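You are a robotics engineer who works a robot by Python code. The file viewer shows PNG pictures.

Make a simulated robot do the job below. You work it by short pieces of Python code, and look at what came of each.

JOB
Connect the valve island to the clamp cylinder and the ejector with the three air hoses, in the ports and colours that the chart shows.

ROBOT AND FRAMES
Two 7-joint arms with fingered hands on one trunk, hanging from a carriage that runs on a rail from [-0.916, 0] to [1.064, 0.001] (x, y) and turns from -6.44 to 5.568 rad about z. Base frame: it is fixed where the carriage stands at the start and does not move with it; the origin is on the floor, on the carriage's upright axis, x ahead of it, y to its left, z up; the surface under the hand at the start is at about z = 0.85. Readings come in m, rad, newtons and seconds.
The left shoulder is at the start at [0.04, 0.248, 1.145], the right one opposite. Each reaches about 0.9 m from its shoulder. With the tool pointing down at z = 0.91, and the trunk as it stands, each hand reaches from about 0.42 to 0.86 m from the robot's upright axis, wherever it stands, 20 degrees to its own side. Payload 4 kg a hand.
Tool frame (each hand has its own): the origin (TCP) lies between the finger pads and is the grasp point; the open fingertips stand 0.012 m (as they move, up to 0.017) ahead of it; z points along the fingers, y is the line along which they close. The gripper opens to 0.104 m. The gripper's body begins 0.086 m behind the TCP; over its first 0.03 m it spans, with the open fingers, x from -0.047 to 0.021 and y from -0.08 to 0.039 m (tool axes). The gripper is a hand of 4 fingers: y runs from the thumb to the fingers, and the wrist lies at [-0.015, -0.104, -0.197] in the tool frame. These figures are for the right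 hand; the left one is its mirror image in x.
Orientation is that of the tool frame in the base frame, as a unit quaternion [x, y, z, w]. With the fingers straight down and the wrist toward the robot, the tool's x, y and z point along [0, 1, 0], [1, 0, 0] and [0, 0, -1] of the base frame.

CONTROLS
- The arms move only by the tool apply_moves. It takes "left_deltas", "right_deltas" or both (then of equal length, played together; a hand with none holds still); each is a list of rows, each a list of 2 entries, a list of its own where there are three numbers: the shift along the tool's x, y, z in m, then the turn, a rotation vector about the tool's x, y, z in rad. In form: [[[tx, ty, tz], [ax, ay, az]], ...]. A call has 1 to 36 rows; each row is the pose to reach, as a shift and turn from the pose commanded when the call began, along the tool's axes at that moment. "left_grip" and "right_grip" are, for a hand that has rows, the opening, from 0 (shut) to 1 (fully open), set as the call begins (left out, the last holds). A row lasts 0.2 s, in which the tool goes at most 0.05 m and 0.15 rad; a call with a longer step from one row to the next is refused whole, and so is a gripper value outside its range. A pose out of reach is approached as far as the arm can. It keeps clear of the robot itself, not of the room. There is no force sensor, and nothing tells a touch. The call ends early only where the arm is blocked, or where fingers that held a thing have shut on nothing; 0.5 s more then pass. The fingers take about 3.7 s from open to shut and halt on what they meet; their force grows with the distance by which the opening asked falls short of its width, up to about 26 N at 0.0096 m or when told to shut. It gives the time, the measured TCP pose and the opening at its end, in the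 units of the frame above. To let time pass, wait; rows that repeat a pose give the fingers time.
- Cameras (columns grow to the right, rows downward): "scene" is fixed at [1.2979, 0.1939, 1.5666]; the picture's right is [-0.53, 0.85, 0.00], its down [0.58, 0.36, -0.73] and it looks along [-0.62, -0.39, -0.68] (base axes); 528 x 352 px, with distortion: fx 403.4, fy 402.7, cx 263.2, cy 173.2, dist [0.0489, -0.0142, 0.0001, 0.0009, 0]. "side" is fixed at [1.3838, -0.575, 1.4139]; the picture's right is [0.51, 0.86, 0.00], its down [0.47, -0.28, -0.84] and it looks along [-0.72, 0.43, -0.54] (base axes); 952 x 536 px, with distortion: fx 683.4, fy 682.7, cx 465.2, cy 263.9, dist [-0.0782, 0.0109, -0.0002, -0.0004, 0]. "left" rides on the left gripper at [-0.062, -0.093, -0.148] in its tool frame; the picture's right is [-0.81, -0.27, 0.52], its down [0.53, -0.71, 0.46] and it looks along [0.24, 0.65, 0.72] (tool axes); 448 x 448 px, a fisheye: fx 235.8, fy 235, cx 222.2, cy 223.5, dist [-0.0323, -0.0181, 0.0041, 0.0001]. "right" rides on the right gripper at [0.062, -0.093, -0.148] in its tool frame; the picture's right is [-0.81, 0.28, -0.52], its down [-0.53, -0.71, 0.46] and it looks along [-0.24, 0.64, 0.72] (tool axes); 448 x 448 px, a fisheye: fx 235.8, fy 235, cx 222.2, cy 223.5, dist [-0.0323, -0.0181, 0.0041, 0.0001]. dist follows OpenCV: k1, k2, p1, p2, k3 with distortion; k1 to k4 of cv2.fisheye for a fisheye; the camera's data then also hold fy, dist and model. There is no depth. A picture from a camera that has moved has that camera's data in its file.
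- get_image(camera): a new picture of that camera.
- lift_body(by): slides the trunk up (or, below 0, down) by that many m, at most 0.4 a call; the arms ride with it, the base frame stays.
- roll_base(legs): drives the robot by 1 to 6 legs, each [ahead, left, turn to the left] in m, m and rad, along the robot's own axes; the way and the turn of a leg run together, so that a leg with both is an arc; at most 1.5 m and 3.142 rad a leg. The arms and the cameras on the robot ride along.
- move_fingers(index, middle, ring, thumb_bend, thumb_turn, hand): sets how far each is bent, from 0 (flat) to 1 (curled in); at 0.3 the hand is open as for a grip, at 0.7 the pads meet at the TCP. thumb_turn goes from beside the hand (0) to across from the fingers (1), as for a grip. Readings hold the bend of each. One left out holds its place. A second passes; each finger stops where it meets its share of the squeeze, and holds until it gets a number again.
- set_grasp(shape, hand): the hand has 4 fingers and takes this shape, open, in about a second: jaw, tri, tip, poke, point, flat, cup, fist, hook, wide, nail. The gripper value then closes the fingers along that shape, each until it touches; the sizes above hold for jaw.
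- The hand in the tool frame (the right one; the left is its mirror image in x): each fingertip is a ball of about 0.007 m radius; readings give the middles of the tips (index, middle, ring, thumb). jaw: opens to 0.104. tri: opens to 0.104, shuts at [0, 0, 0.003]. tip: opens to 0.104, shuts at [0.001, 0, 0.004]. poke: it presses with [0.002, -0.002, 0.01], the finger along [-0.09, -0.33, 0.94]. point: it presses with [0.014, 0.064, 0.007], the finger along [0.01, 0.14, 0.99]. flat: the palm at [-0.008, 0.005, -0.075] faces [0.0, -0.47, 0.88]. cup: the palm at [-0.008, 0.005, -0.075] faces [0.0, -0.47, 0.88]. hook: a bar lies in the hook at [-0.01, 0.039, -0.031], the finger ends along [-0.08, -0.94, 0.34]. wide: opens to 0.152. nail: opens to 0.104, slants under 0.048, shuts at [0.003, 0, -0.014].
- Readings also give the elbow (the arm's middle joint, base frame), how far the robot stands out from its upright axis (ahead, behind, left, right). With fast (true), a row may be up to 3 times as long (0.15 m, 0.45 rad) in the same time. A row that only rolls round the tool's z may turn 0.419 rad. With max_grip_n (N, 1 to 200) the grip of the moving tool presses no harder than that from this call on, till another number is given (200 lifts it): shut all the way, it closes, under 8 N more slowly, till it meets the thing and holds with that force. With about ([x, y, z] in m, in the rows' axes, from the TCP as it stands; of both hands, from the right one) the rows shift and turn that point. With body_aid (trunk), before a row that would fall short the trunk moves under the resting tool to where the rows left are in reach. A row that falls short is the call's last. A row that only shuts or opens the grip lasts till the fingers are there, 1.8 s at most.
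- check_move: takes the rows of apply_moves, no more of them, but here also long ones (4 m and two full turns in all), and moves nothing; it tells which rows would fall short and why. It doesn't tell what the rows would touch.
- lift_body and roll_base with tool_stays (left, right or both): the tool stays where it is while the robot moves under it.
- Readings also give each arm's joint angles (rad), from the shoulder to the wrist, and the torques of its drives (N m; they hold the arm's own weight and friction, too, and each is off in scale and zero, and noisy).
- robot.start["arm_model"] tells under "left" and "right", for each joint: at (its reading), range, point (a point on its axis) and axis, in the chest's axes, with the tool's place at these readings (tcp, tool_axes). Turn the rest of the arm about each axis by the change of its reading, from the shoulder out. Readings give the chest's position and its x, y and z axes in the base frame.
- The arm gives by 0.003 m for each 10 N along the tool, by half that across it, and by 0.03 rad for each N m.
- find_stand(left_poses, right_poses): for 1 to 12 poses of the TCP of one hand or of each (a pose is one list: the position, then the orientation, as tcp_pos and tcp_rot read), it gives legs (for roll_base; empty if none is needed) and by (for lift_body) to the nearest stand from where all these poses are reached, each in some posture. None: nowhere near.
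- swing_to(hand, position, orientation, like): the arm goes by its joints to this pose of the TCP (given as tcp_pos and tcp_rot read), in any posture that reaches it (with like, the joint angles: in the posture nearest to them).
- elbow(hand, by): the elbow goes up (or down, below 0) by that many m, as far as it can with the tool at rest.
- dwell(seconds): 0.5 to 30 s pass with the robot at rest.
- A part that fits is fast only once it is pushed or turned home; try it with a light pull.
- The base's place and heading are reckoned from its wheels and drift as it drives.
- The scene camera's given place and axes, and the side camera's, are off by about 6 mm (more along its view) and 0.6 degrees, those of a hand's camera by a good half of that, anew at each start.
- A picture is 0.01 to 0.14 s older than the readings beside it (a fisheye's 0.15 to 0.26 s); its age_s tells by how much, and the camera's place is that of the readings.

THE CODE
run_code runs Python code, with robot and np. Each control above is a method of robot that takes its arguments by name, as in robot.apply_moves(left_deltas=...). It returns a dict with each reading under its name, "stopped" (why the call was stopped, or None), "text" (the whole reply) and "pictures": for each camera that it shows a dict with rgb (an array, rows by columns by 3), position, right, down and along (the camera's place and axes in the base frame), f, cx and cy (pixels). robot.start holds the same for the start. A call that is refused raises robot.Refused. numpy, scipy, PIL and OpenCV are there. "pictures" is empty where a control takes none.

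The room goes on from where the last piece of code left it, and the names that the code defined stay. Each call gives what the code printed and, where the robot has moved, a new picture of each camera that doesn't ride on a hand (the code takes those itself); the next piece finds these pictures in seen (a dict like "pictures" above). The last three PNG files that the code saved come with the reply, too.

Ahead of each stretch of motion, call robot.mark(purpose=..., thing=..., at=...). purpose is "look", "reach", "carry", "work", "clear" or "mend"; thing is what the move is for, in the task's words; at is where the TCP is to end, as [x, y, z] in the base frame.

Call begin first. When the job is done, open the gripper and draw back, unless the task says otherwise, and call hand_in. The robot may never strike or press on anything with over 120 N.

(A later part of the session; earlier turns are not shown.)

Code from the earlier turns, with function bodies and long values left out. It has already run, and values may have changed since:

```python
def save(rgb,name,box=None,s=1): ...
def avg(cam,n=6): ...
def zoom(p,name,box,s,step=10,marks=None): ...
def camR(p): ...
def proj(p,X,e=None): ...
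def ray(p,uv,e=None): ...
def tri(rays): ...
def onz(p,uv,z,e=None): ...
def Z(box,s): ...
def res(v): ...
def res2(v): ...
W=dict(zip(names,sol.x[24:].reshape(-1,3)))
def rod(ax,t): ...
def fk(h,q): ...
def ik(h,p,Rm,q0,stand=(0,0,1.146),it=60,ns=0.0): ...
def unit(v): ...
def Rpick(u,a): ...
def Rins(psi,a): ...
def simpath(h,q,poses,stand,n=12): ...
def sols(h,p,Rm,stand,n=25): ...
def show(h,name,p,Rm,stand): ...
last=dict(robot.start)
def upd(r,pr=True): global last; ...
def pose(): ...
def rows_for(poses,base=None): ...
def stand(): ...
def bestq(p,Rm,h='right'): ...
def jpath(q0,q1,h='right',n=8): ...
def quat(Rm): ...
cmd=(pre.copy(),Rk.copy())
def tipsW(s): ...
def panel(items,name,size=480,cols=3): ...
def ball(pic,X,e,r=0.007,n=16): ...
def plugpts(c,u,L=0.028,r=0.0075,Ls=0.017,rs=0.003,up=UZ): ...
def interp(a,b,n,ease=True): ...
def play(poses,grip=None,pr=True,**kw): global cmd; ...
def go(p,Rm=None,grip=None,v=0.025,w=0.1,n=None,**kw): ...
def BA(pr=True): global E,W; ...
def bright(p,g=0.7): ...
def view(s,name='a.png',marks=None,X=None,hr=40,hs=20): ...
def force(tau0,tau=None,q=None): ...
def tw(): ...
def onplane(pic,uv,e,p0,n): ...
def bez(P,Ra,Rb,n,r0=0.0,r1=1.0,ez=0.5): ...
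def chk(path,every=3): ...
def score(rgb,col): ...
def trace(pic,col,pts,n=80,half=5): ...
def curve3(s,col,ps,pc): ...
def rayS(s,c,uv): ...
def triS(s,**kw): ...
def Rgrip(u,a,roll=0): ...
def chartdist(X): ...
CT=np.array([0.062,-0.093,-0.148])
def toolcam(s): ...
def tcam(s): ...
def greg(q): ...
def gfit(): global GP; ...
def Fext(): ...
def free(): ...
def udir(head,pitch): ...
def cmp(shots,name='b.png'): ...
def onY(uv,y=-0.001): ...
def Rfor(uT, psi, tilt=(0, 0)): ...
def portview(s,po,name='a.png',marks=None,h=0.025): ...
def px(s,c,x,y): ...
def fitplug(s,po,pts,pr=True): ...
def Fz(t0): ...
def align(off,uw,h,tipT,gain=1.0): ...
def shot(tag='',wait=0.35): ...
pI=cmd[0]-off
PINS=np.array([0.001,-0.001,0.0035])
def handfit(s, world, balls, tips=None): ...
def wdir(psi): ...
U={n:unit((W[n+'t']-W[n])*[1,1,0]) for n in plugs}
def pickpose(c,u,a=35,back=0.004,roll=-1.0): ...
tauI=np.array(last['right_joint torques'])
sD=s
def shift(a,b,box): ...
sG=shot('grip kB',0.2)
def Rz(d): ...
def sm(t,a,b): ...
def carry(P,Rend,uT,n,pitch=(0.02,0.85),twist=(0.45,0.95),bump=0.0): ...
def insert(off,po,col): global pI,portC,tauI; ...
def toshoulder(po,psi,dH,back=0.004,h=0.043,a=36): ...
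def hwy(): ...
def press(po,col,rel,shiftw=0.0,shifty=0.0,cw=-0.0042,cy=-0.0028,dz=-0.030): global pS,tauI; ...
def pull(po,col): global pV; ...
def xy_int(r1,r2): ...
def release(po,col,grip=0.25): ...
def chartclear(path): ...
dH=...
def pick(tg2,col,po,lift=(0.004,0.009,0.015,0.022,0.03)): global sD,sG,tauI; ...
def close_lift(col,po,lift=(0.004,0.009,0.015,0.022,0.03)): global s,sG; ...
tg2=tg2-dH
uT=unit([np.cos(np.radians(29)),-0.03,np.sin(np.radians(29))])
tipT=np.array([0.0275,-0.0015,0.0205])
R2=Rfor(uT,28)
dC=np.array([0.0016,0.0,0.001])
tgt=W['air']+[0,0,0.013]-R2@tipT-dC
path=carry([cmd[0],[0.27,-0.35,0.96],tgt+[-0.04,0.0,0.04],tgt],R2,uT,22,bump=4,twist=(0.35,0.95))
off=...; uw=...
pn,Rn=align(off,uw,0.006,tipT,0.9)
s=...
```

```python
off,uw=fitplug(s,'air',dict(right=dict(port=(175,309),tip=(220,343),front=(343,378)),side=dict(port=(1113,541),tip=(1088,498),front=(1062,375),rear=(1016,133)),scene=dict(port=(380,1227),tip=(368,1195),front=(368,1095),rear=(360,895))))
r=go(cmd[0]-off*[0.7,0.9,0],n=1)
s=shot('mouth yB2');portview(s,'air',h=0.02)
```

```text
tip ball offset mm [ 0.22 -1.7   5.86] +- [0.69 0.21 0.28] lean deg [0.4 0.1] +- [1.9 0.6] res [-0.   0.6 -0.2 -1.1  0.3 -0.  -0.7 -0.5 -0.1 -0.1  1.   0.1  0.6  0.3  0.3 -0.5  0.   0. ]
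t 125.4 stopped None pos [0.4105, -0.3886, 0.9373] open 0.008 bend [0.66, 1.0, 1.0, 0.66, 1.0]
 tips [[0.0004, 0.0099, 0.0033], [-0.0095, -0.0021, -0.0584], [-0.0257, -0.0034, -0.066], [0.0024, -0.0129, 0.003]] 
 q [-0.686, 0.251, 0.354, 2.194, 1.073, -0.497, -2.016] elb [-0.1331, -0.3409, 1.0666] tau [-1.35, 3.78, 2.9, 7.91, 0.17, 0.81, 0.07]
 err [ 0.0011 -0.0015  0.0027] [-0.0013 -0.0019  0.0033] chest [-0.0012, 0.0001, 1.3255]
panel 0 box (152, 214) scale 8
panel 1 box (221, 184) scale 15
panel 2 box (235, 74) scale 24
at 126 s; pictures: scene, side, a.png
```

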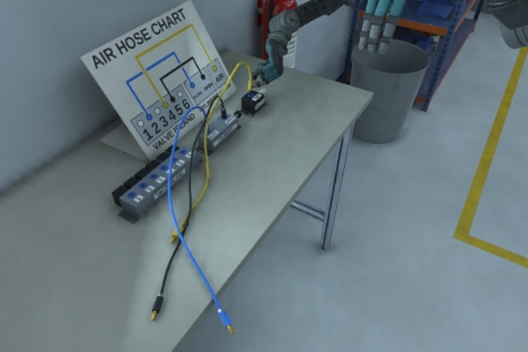

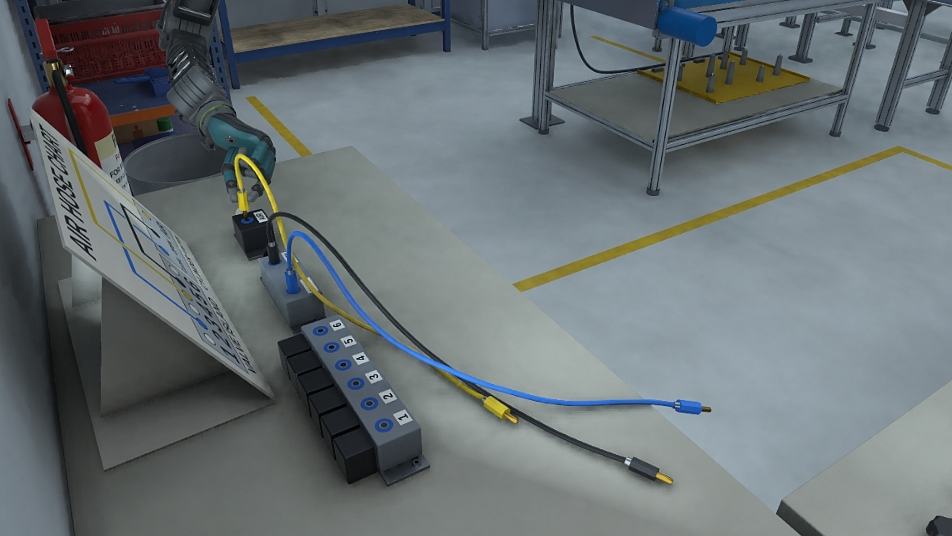

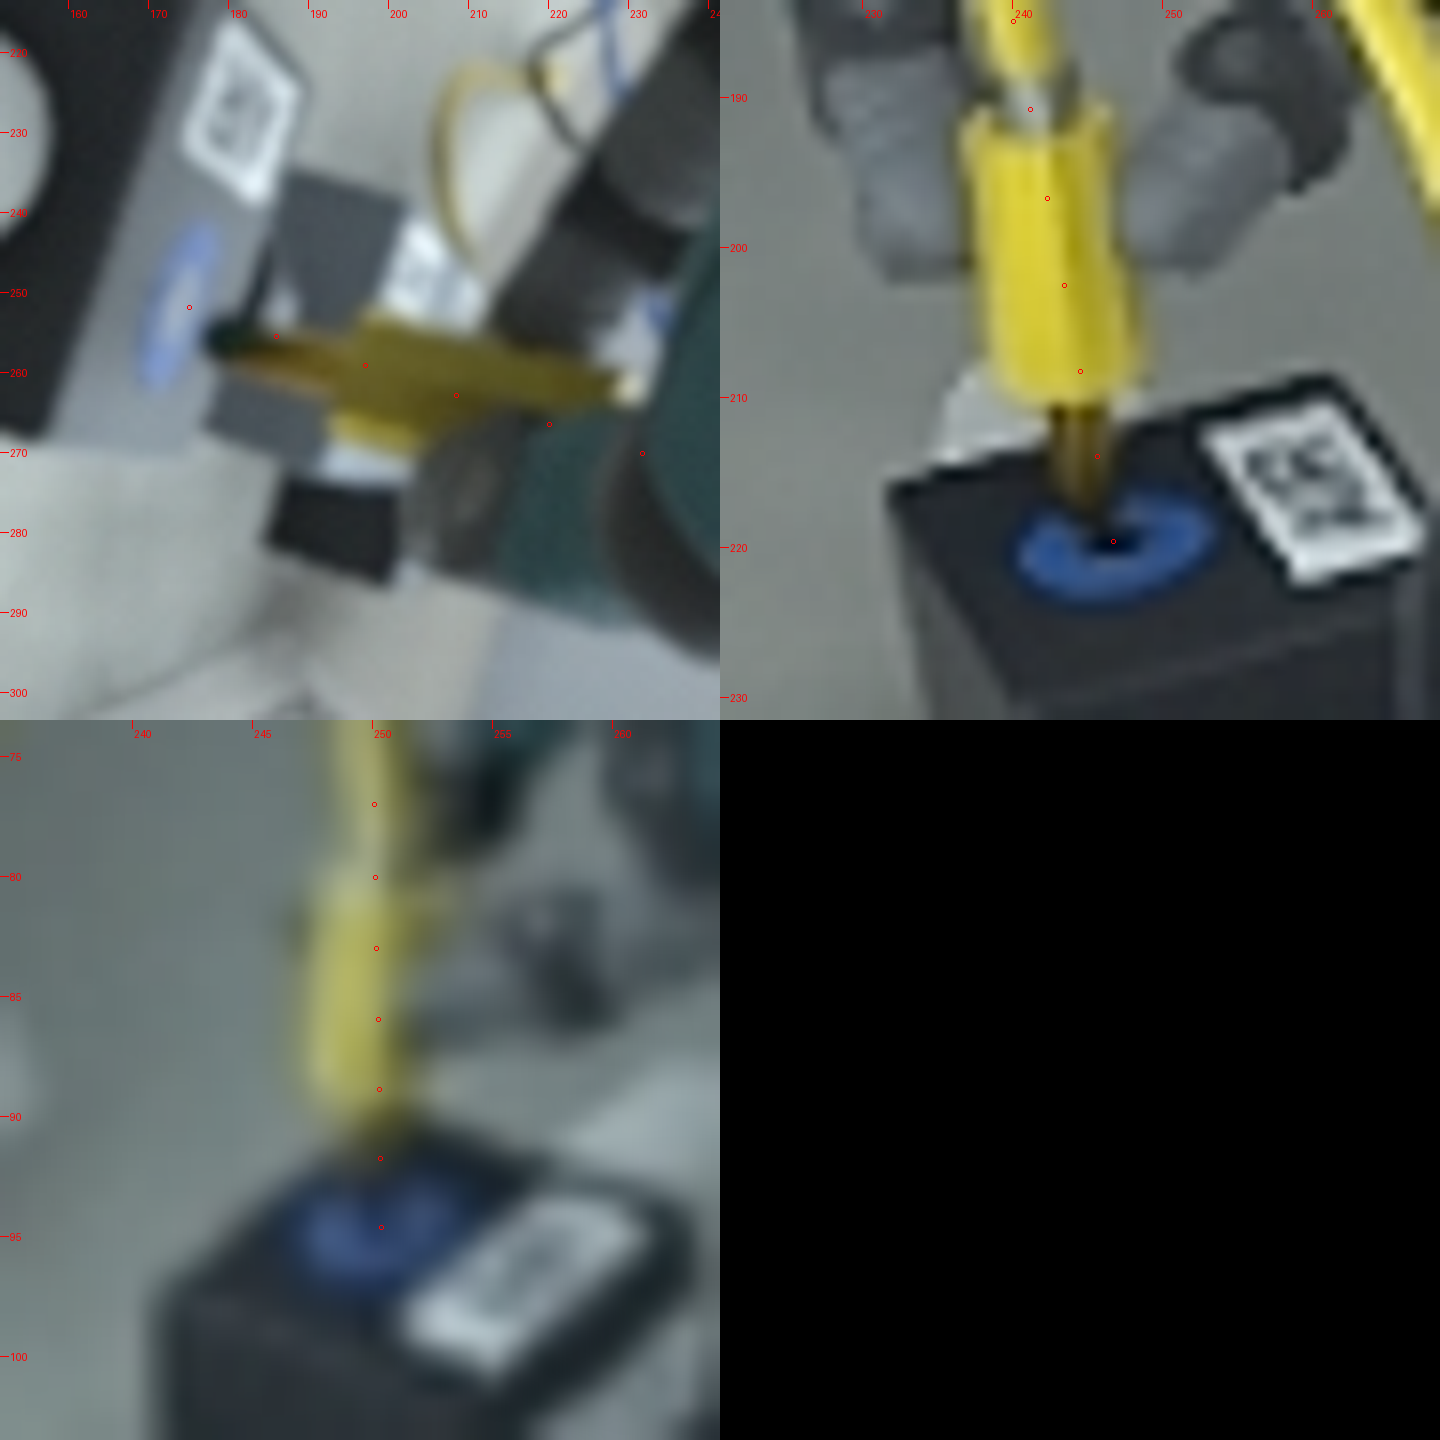

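```python
r=go(cmd[0]+[0,0,0.003],n=1)
s=shot('mouth yB3');portview(s,'air',h=0.02)
```

```text
t 126.2 stopped None pos [0.4103, -0.3882, 0.9394] open 0.0074 bend [0.66, 1.0, 1.0, 0.66, 1.0]
 tips [[0.0004, 0.0099, 0.0033], [-0.0095, -0.0021, -0.0584], [-0.0257, -0.0034, -0.066], [0.0021, -0.014, 0.0035]] 
 q [-0.688, 0.25, 0.358, 2.201, 1.068, -0.503, -2.007] elb [-0.1331, -0.3409, 1.0666] tau [-0.88, 3.66, 3.26, 7.08, 0.26, 0.67, 0.01]
 err [ 0.0009 -0.0011  0.0018] [0.0032 0.0015 0.0052] chest [-0.0012, 0.0, 1.3255]
panel 0 box (150, 214) scale 8
panel 1 box (221, 184) scale 15
panel 2 box (235, 74) scale 24
at 126 s; pictures: scene, side, a.png
```

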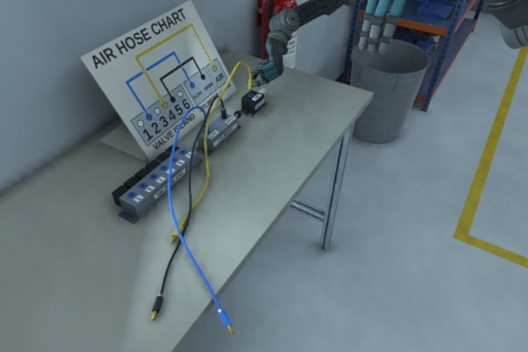

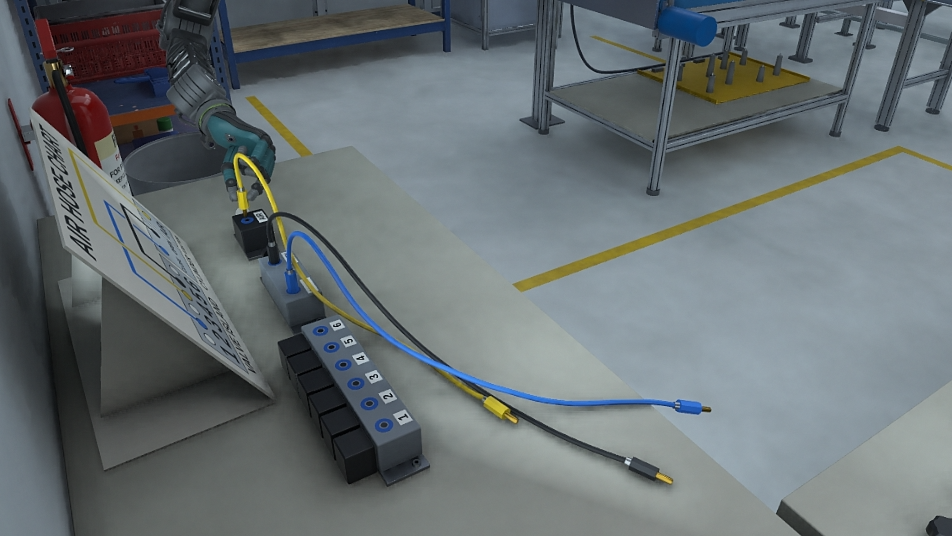

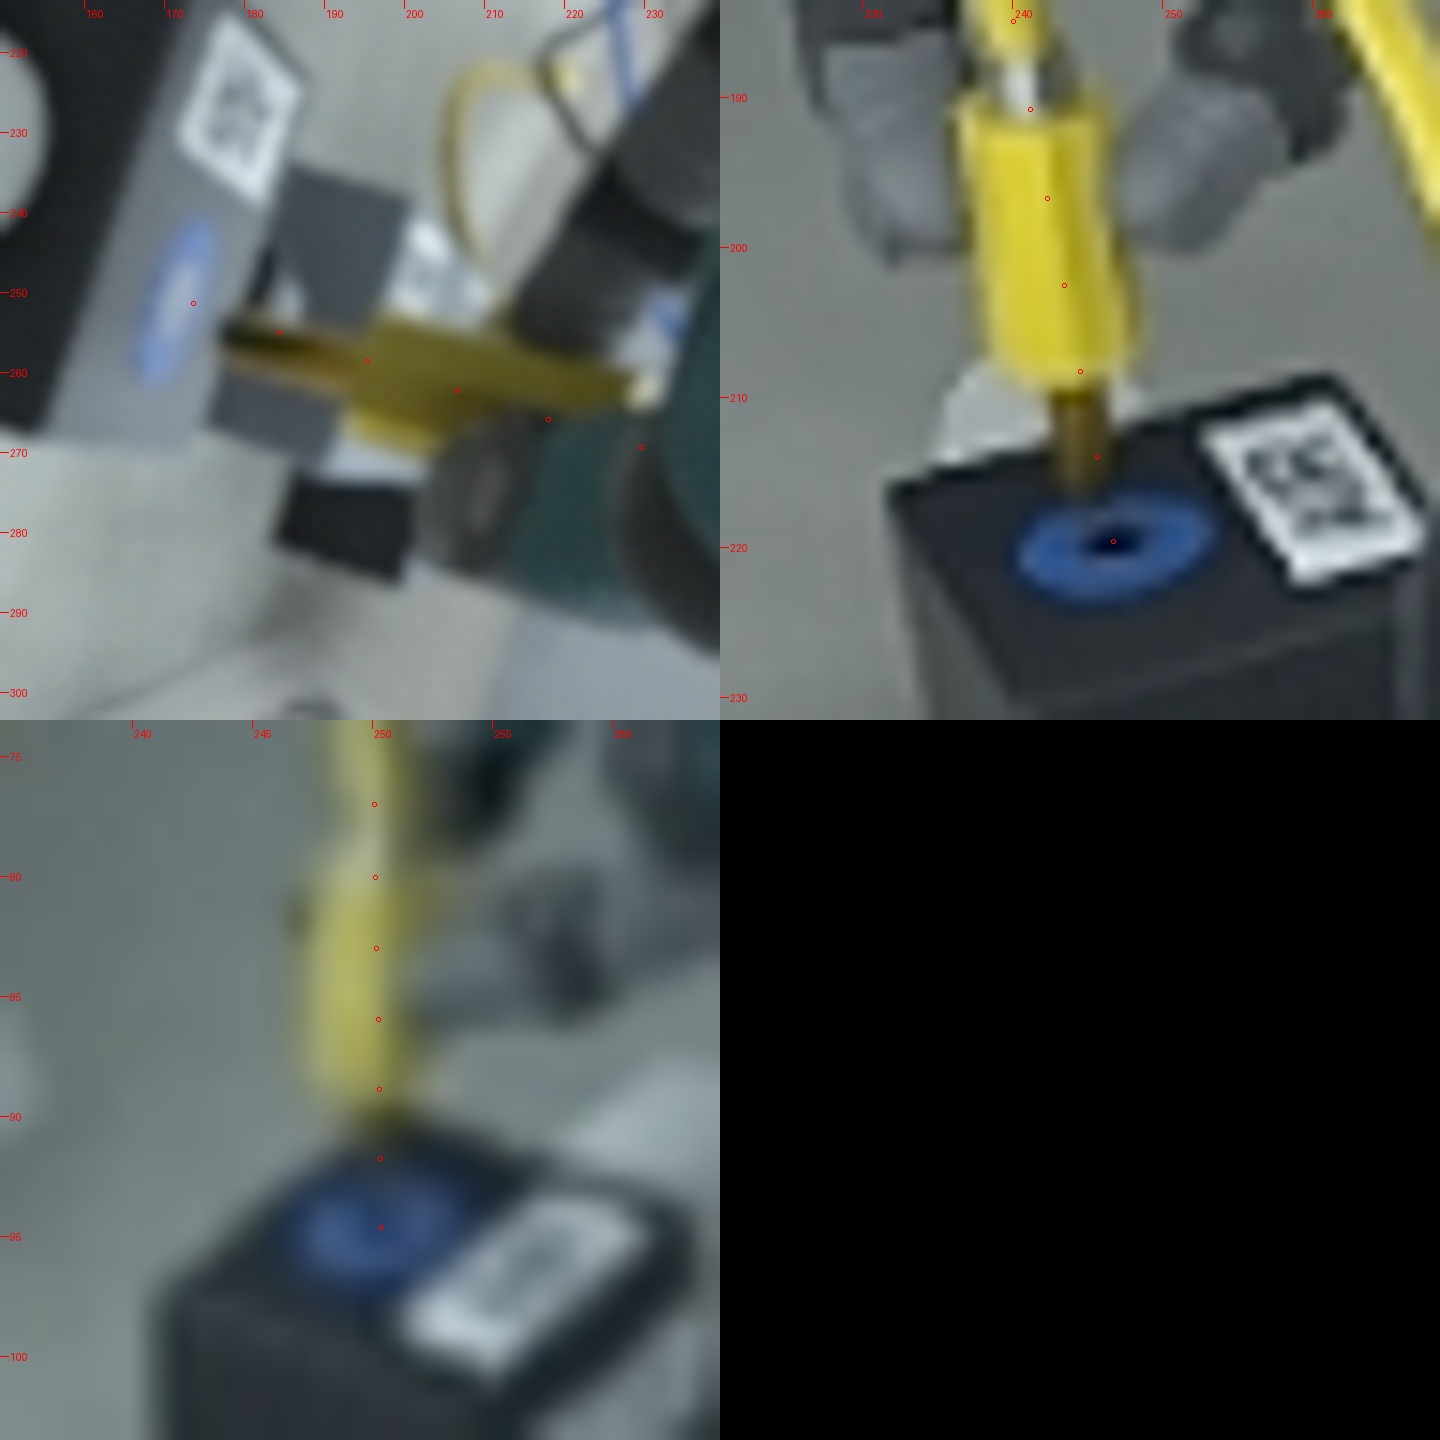

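```python
off,uw=fitplug(s,'air',dict(right=dict(port=(177,302),tip=(244,339),front=(366,370)),side=dict(port=(1113,541),tip=(1085,478),front=(1067,360),rear=(1033,110)),scene=dict(port=(380,1227),tip=(370,1180),front=(368,1080),rear=(365,878))))
pn,Rn=align(off,uw,0.0075,tipT,0.7)
r=go(pn,Rn,n=2)
s=shot('mouth yB4');portview(s,'air',h=0.02)
```

```text
tip ball offset mm [ 0.24 -1.42  8.07] +- [0.68 0.21 0.28] lean deg [-1.3 -2. ] +- [1.8 0.6] res [-0.4  0.1  0.2 -1.3  0.1 -0.5  0.  -0.7 -0.6  0.   1.   0.2  0.3 -0.1 -0.2 -0.7 -0.1 -0.2]
t 127.2 stopped None pos [0.4099, -0.3869, 0.9395] open 0.0074 bend [0.66, 1.0, 1.0, 0.66, 1.0]
 tips [[0.0004, 0.0099, 0.0033], [-0.0095, -0.0021, -0.0584], [-0.0257, -0.0034, -0.066], [0.0021, -0.014, 0.0035]] 
 q [-0.698, 0.262, 0.354, 2.194, 1.121, -0.475, -2.033] elb [-0.1349, -0.3434, 1.0673] tau [-0.72, 4.17, 2.59, 7.91, 0.48, 0.89, -0.06]
 err [ 0.0013 -0.0004  0.0024] [-0.0022  0.      0.0029] chest [-0.0012, 0.0001, 1.3255]
panel 0 box (149, 215) scale 8
panel 1 box (221, 184) scale 15
panel 2 box (235, 74) scale 24
at 128 s; pictures: scene, side, a.png
```

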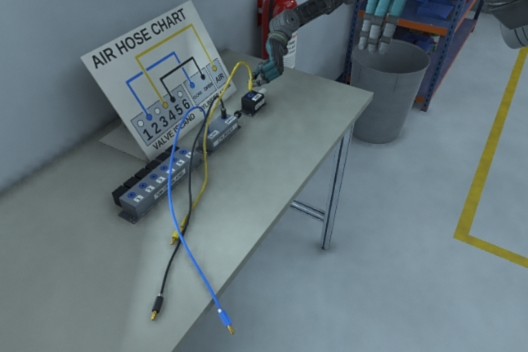

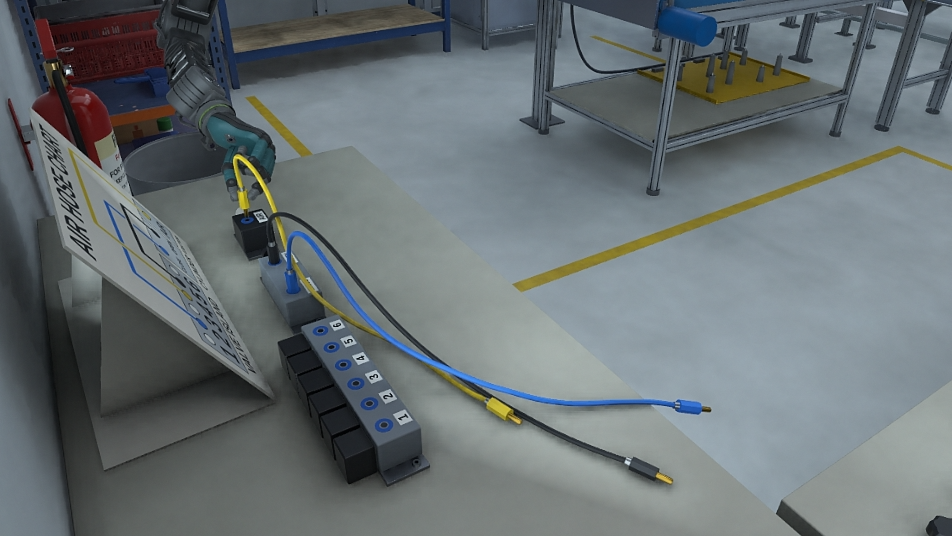

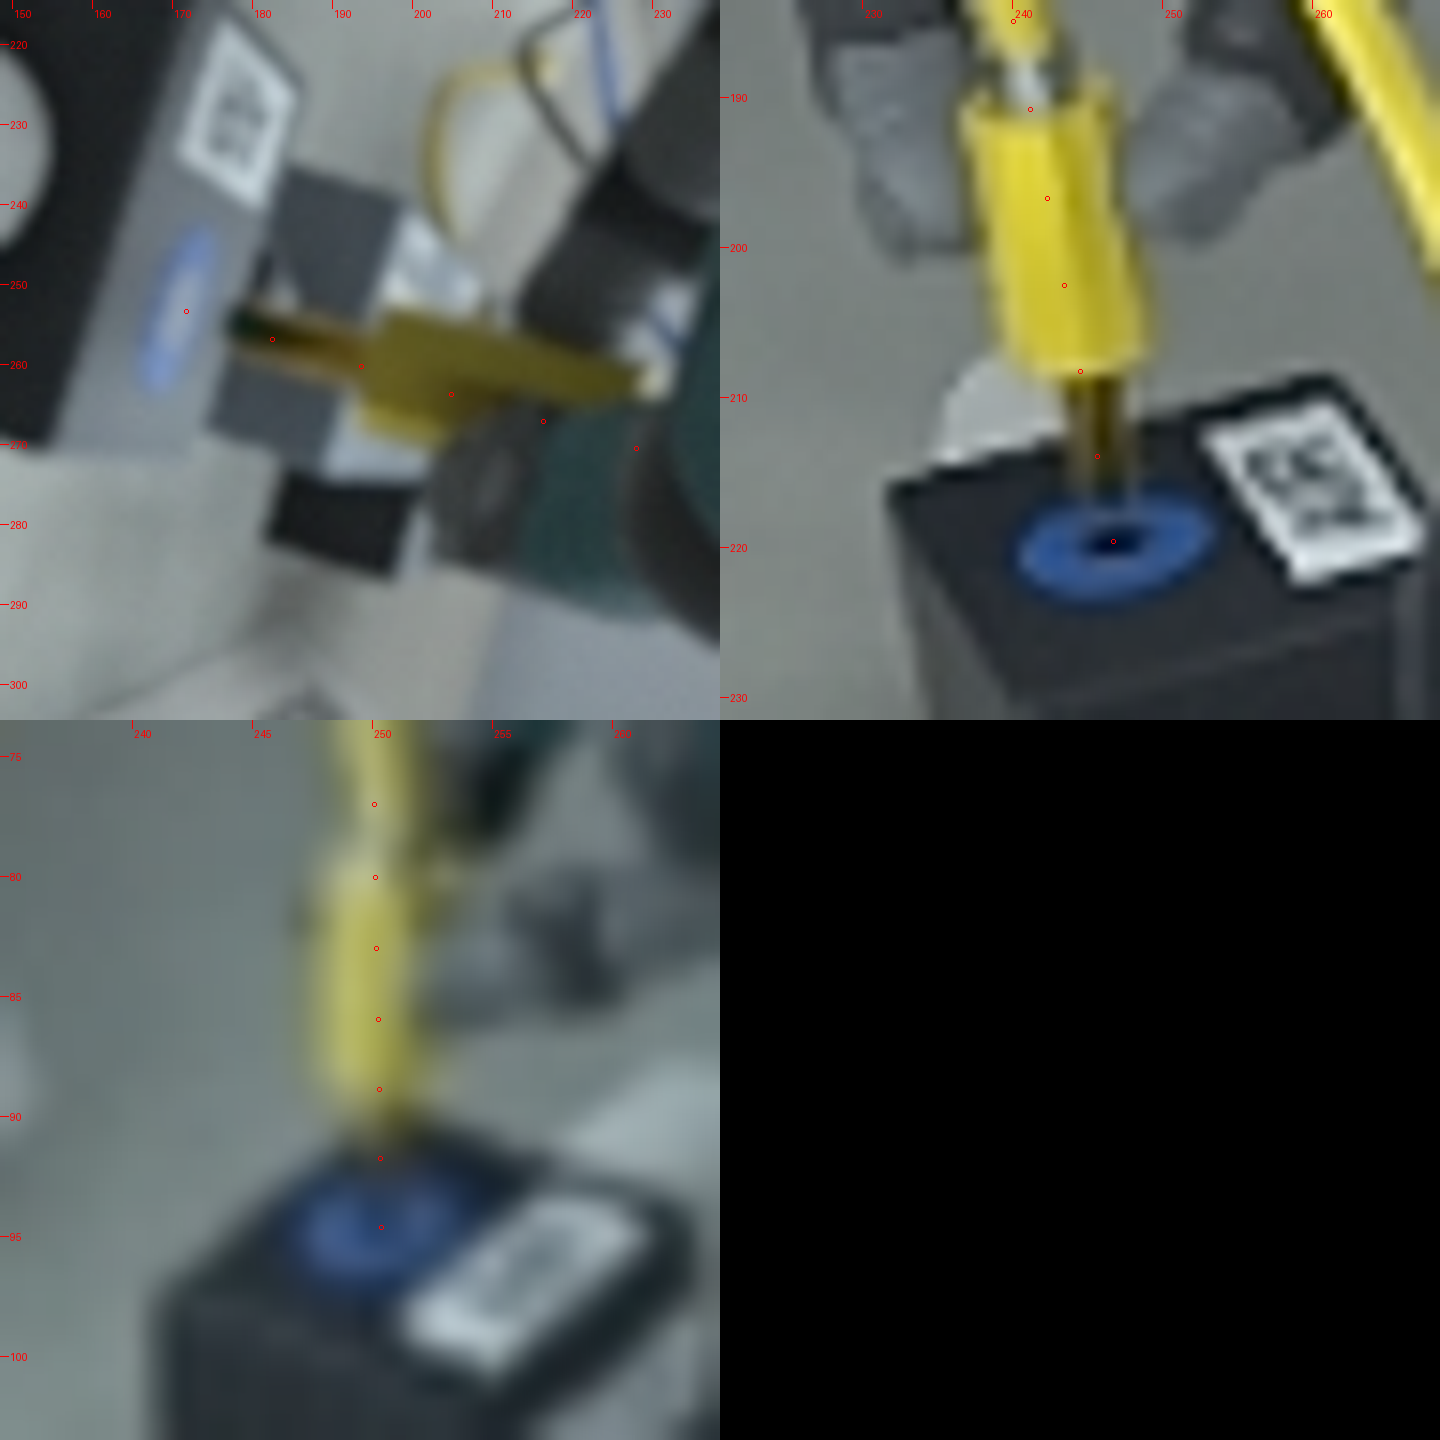

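```python
off,uw=fitplug(s,'air',dict(right=dict(port=(178,311),tip=(250,329),front=(375,362)),side=dict(port=(1113,541),tip=(1106,478),front=(1078,350),rear=(1038,105)),scene=dict(port=(380,1227),tip=(390,1175),front=(382,1078),rear=(378,872))))
def insert(off,po,col):
    global tauI,pI
    robot.mark(purpose='work',thing='push the %s plug into %s'%(col,po),at=(cmd[0]-off+[0,0,-0.0145]).round(3).tolist())
    tauI=np.array(last['right_joint torques']);pI=cmd[0]-off*[0.7,0.7,1]
    play([(pI+[0,0,z],cmd[1]) for z in (0.006,0.003,-0.001,-0.005,-0.009,-0.012,-0.0145)]);print(Fz(tauI))
insert(off,'air','yellow')
s=shot('in yB');view(s,X=W['air']+[0,0,0.018],hs=20,hr=40)
```

```text
tip ball offset mm [-0.08  0.59  8.13] +- [0.7  0.21 0.28] lean deg [ 0.3 -0.4] +- [1.8 0.6] res [-0.1  0.2 -0.4 -1.3  1.3 -0.1 -0.5 -1.2 -0.2  0.2  0.2  0.9  0.1 -0.1 -0.4 -0.5  0.  -0. ]
t 129.5 stopped None pos [0.4094, -0.3871, 0.9189] open 0.007 bend [0.67, 1.0, 1.0, 0.66, 1.0]
 tips [[0.0004, 0.0099, 0.0033], [-0.0095, -0.0021, -0.0584], [-0.0257, -0.0034, -0.066], [-0.0002, -0.0132, 0.0031]] 
 q [-0.7, 0.29, 0.318, 2.136, 1.185, -0.41, -2.103] elb [-0.1357, -0.3504, 1.0669] tau [-2.34, 4.01, 1.96, 4.98, 0.08, 0.05, 0.16]
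 err [ 0.0008 -0.0001  0.0045] [-0.0045 -0.0022  0.0017] chest [-0.0012, -0.0002, 1.3255]
[-0.3  0.8  6.2]
panel 0 box (175, 225) scale 6
panel 1 box (225, 189) scale 12
panel 2 box (230, 69) scale 12
at 130 s; pictures: scene, side, a.png
```

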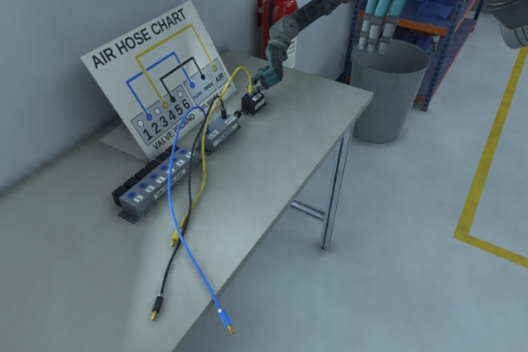

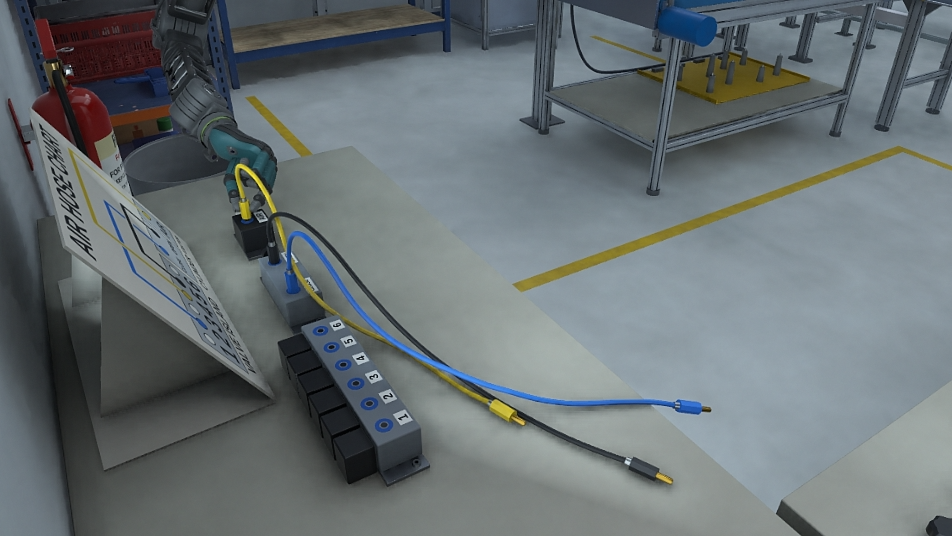

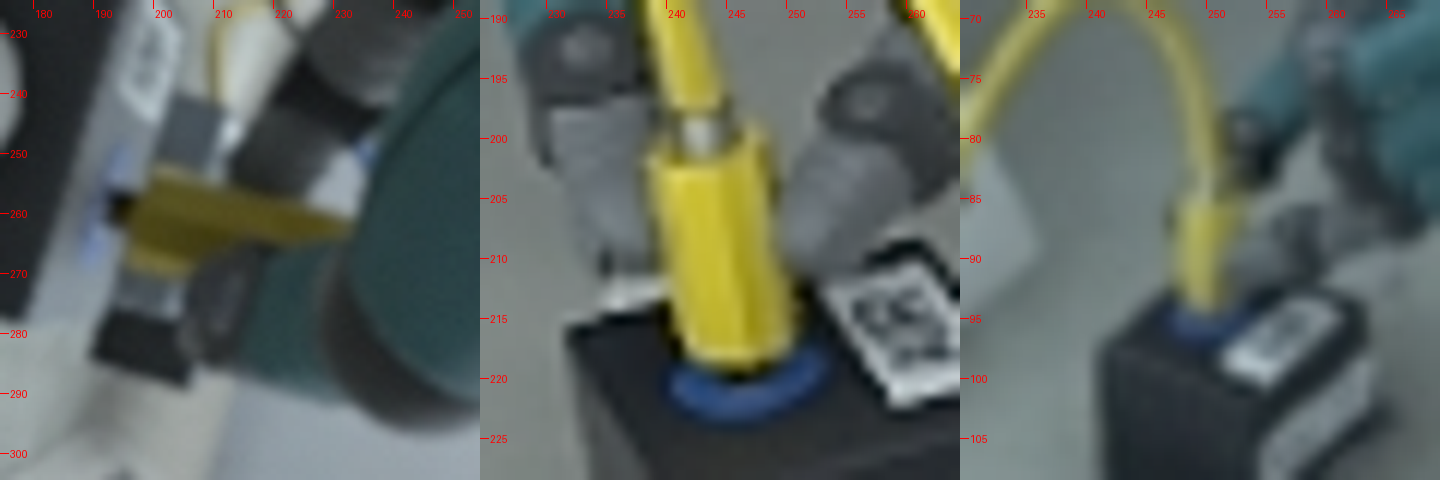

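```python
toshoulder('air',32,np.array([0.0008,0.0,0.0008]))
s=shot('shoulder yB');portview(s,'air',h=0.025)
```

```text
max step 0.006246499493873498 0.05134355658505214
every row is in reach
t 131.3 stopped None pos [0.4144, -0.389, 0.9443] open 0.0193 bend [0.6, 0.93, 0.95, 0.62, 1.0]
 tips [[-0.0002, 0.018, 0.0038], [-0.0075, -0.0029, -0.0484], [-0.0253, -0.0079, -0.0553], [0.0006, -0.0181, 0.0025]] 
 q [-0.627, 0.225, 0.379, 2.236, 0.892, -0.628, -1.646] elb [-0.1229, -0.3317, 1.0528] tau [0.16, 4.24, 2.68, 7.51, 0.39, 0.88, 0.0]
 err [ 0.0004 -0.0002  0.002 ] [ 0.0016 -0.0026 -0.003 ] chest [0.0003, 0.0003, 1.3263]
panel 0 box (150, 216) scale 8
panel 1 box (220, 181) scale 15
panel 2 box (235, 72) scale 24
at 131 s; pictures: scene, side, a.png
```

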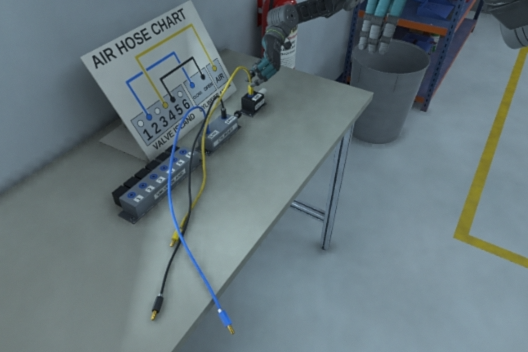

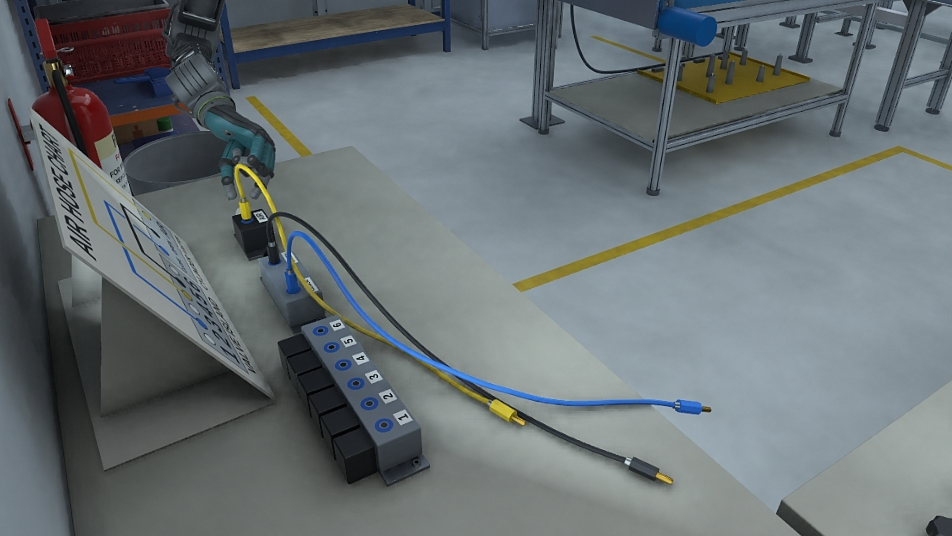

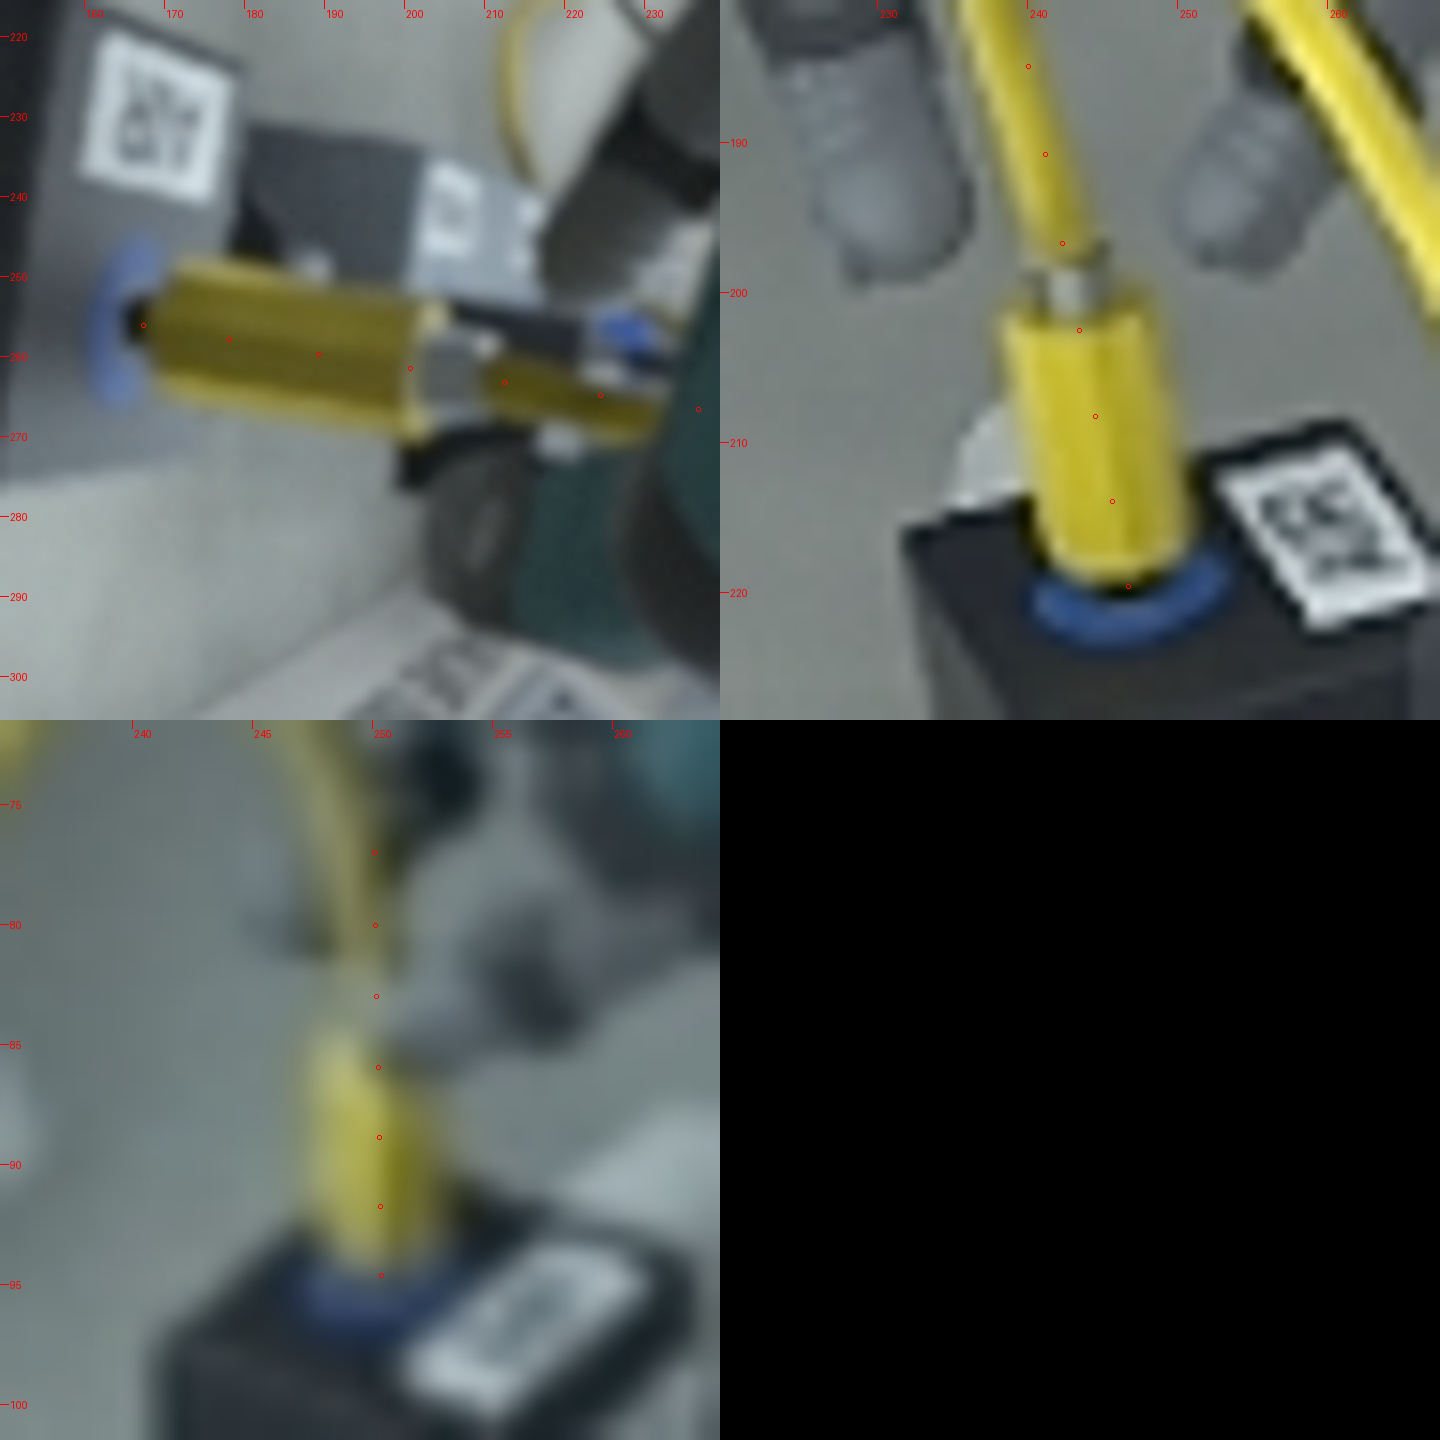

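```python
TSH=np.array([[0,.018,.004],[0,0,0],[0,0,0],[0,-.0185,.003]])
dH=handfit(s,[(W['air'],px(s,'right',134,323))],[('side',3,px(s,'side',898,213)),('side',0,px(s,'side',1240,208)),('scene',0,px(s,'scene',445,1025))],tips=TSH)
rel=cmd[0]+dH+cmd[1]@PINS-W['air'];print('pinch rel port',rel)
if np.linalg.norm(rel[:2])<0.002:
    w,y=hwy()
    press('air','yellow',rel,0.001-rel@w,-rel@y)
    s=shot('press yB');view(s,X=W['air']+[0,0,0.018],hs=20,hr=40)
```

```text
hand offset mm [1.3 0.2 1.4] +- [0.9 0.4 0.4] [ 0.1  1.6 -0.6 -0.4 -0.9 -0.1 -1.6  0.9  0.3  0.   0.3]
pinch rel port [0.0005 0.0002 0.0436]
t 133.0 stopped None pos [0.4156, -0.3904, 0.9447] open 0.0001 bend [0.67, 0.97, 0.99, 0.7, 1.0]
 tips [[0.0011, 0.0051, 0.0052], [-0.0078, -0.003, -0.0536], [-0.0251, -0.0071, -0.0602], [-0.0001, -0.0103, 0.004]] 
 q [-0.625, 0.229, 0.38, 2.234, 0.895, -0.627, -1.648] elb [-0.1207, -0.3334, 1.0542] tau [-1.25, 3.68, 2.53, 7.0, 0.14, 0.53, 0.1]
 err [ 0.0012 -0.0009  0.0024] [ 0.0016 -0.0026 -0.003 ] chest [0.0003, 0.0004, 1.3263]
t 135.1 stopped None pos [0.4132, -0.3898, 0.9302] open 0.0001 bend [0.64, 1.0, 1.0, 0.7, 1.0]
 tips [[0.0005, 0.0069, 0.006], [-0.0081, -0.0022, -0.0577], [-0.0257, -0.0039, -0.0648], [-0.0058, -0.0067, 0.0018]] 
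 q [-0.658, 0.243, 0.351, 2.196, 0.948, -0.527, -1.714] elb [-0.128, -0.3358, 1.0603] tau [-12.72, 1.39, -1.54, -8.74, -0.93, -4.0, 0.61]
 err [ 0.0047 -0.0007  0.019 ] [-0.0037 -0.0347 -0.0044] chest [0.0016, -0.0001, 1.3254]
[ 1.5  2.5 31.2]
panel 0 box (162, 221) scale 6
panel 1 box (225, 189) scale 12
panel 2 box (230, 69) scale 12
at 135 s; pictures: scene, side, a.png
```

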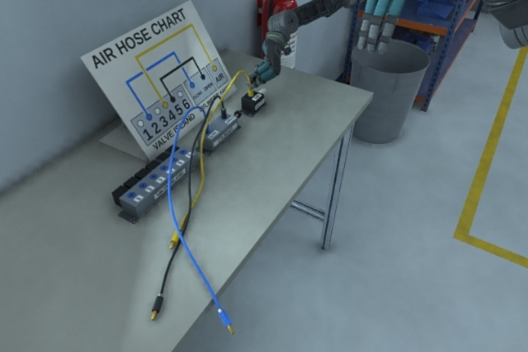

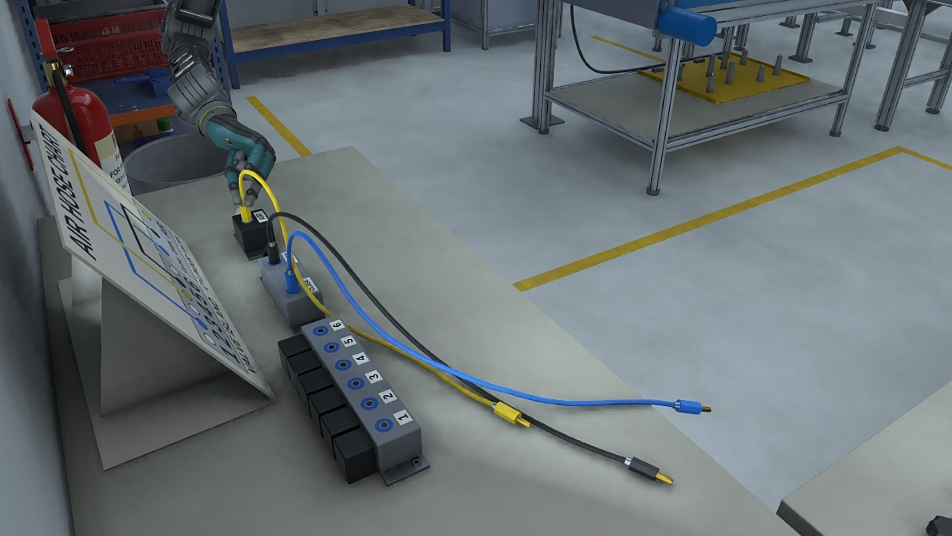

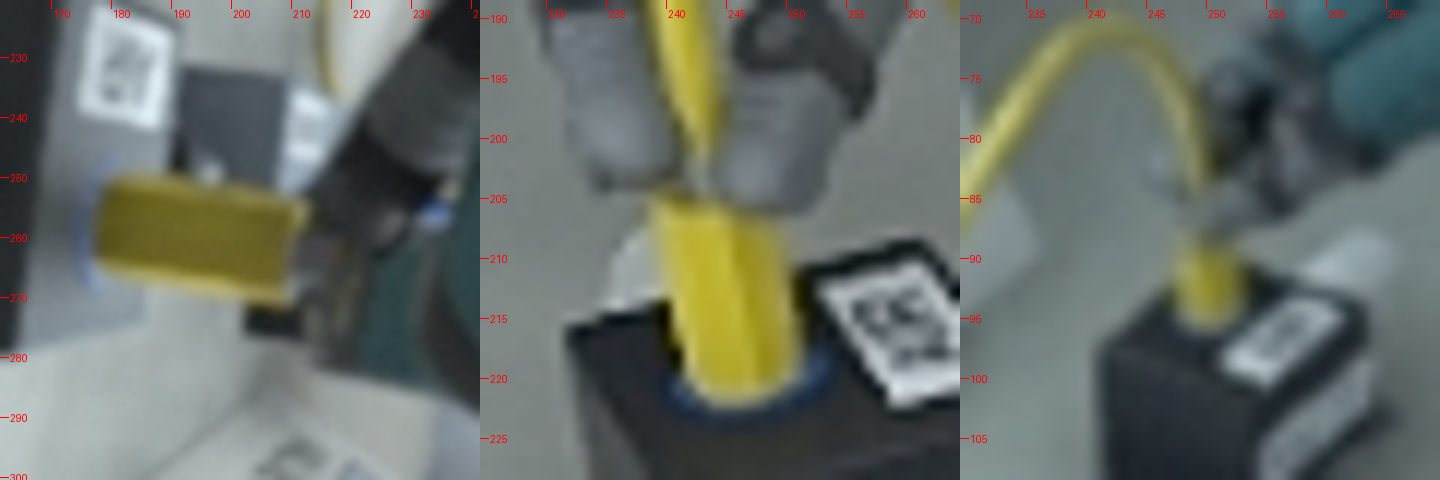

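```python
pull('air','yellow')
s=shot('pull yB');view(s,X=W['air']+[0,0,0.018],hs=20,hr=40)
panel([(s['side'],(512,415),24),(s['side'],(648,471),30),(s['side'],(692,408),24),(s['scene'],(175,240),16),(s['scene'],(157,306),20),(s['scene'],(226,321),20)],'b.png')
```

```text
t 136.6 stopped None pos [0.4136, -0.3889, 0.9374] open 0.0001 bend [0.66, 1.0, 1.0, 0.7, 1.0]
 tips [[0.0028, 0.0061, 0.0051], [-0.0079, -0.0018, -0.0582], [-0.0257, -0.0039, -0.0648], [-0.0046, -0.0073, 0.0024]] 
 q [-0.635, 0.227, 0.37, 2.218, 0.904, -0.604, -1.665] elb [-0.1243, -0.3317, 1.0558] tau [0.69, 3.75, 3.36, 9.32, 0.34, 0.96, -0.05]
 err [ 0.0013 -0.0007  0.0012] [ 0.0022 -0.001  -0.0032] chest [0.0011, 0.0009, 1.3247]
[ 4.3 -0.2 -4. ]
panel 0 box (155, 221) scale 6
panel 1 box (225, 189) scale 12
panel 2 box (230, 69) scale 12
panel 0 box (488, 391) scale 10
panel 1 box (618, 441) scale 8
panel 2 box (668, 384) scale 10
panel 3 box (159, 224) scale 15
panel 4 box (137, 286) scale 12
panel 5 box (206, 301) scale 12
at 137 s; pictures: scene, side, a.png, b.png
```

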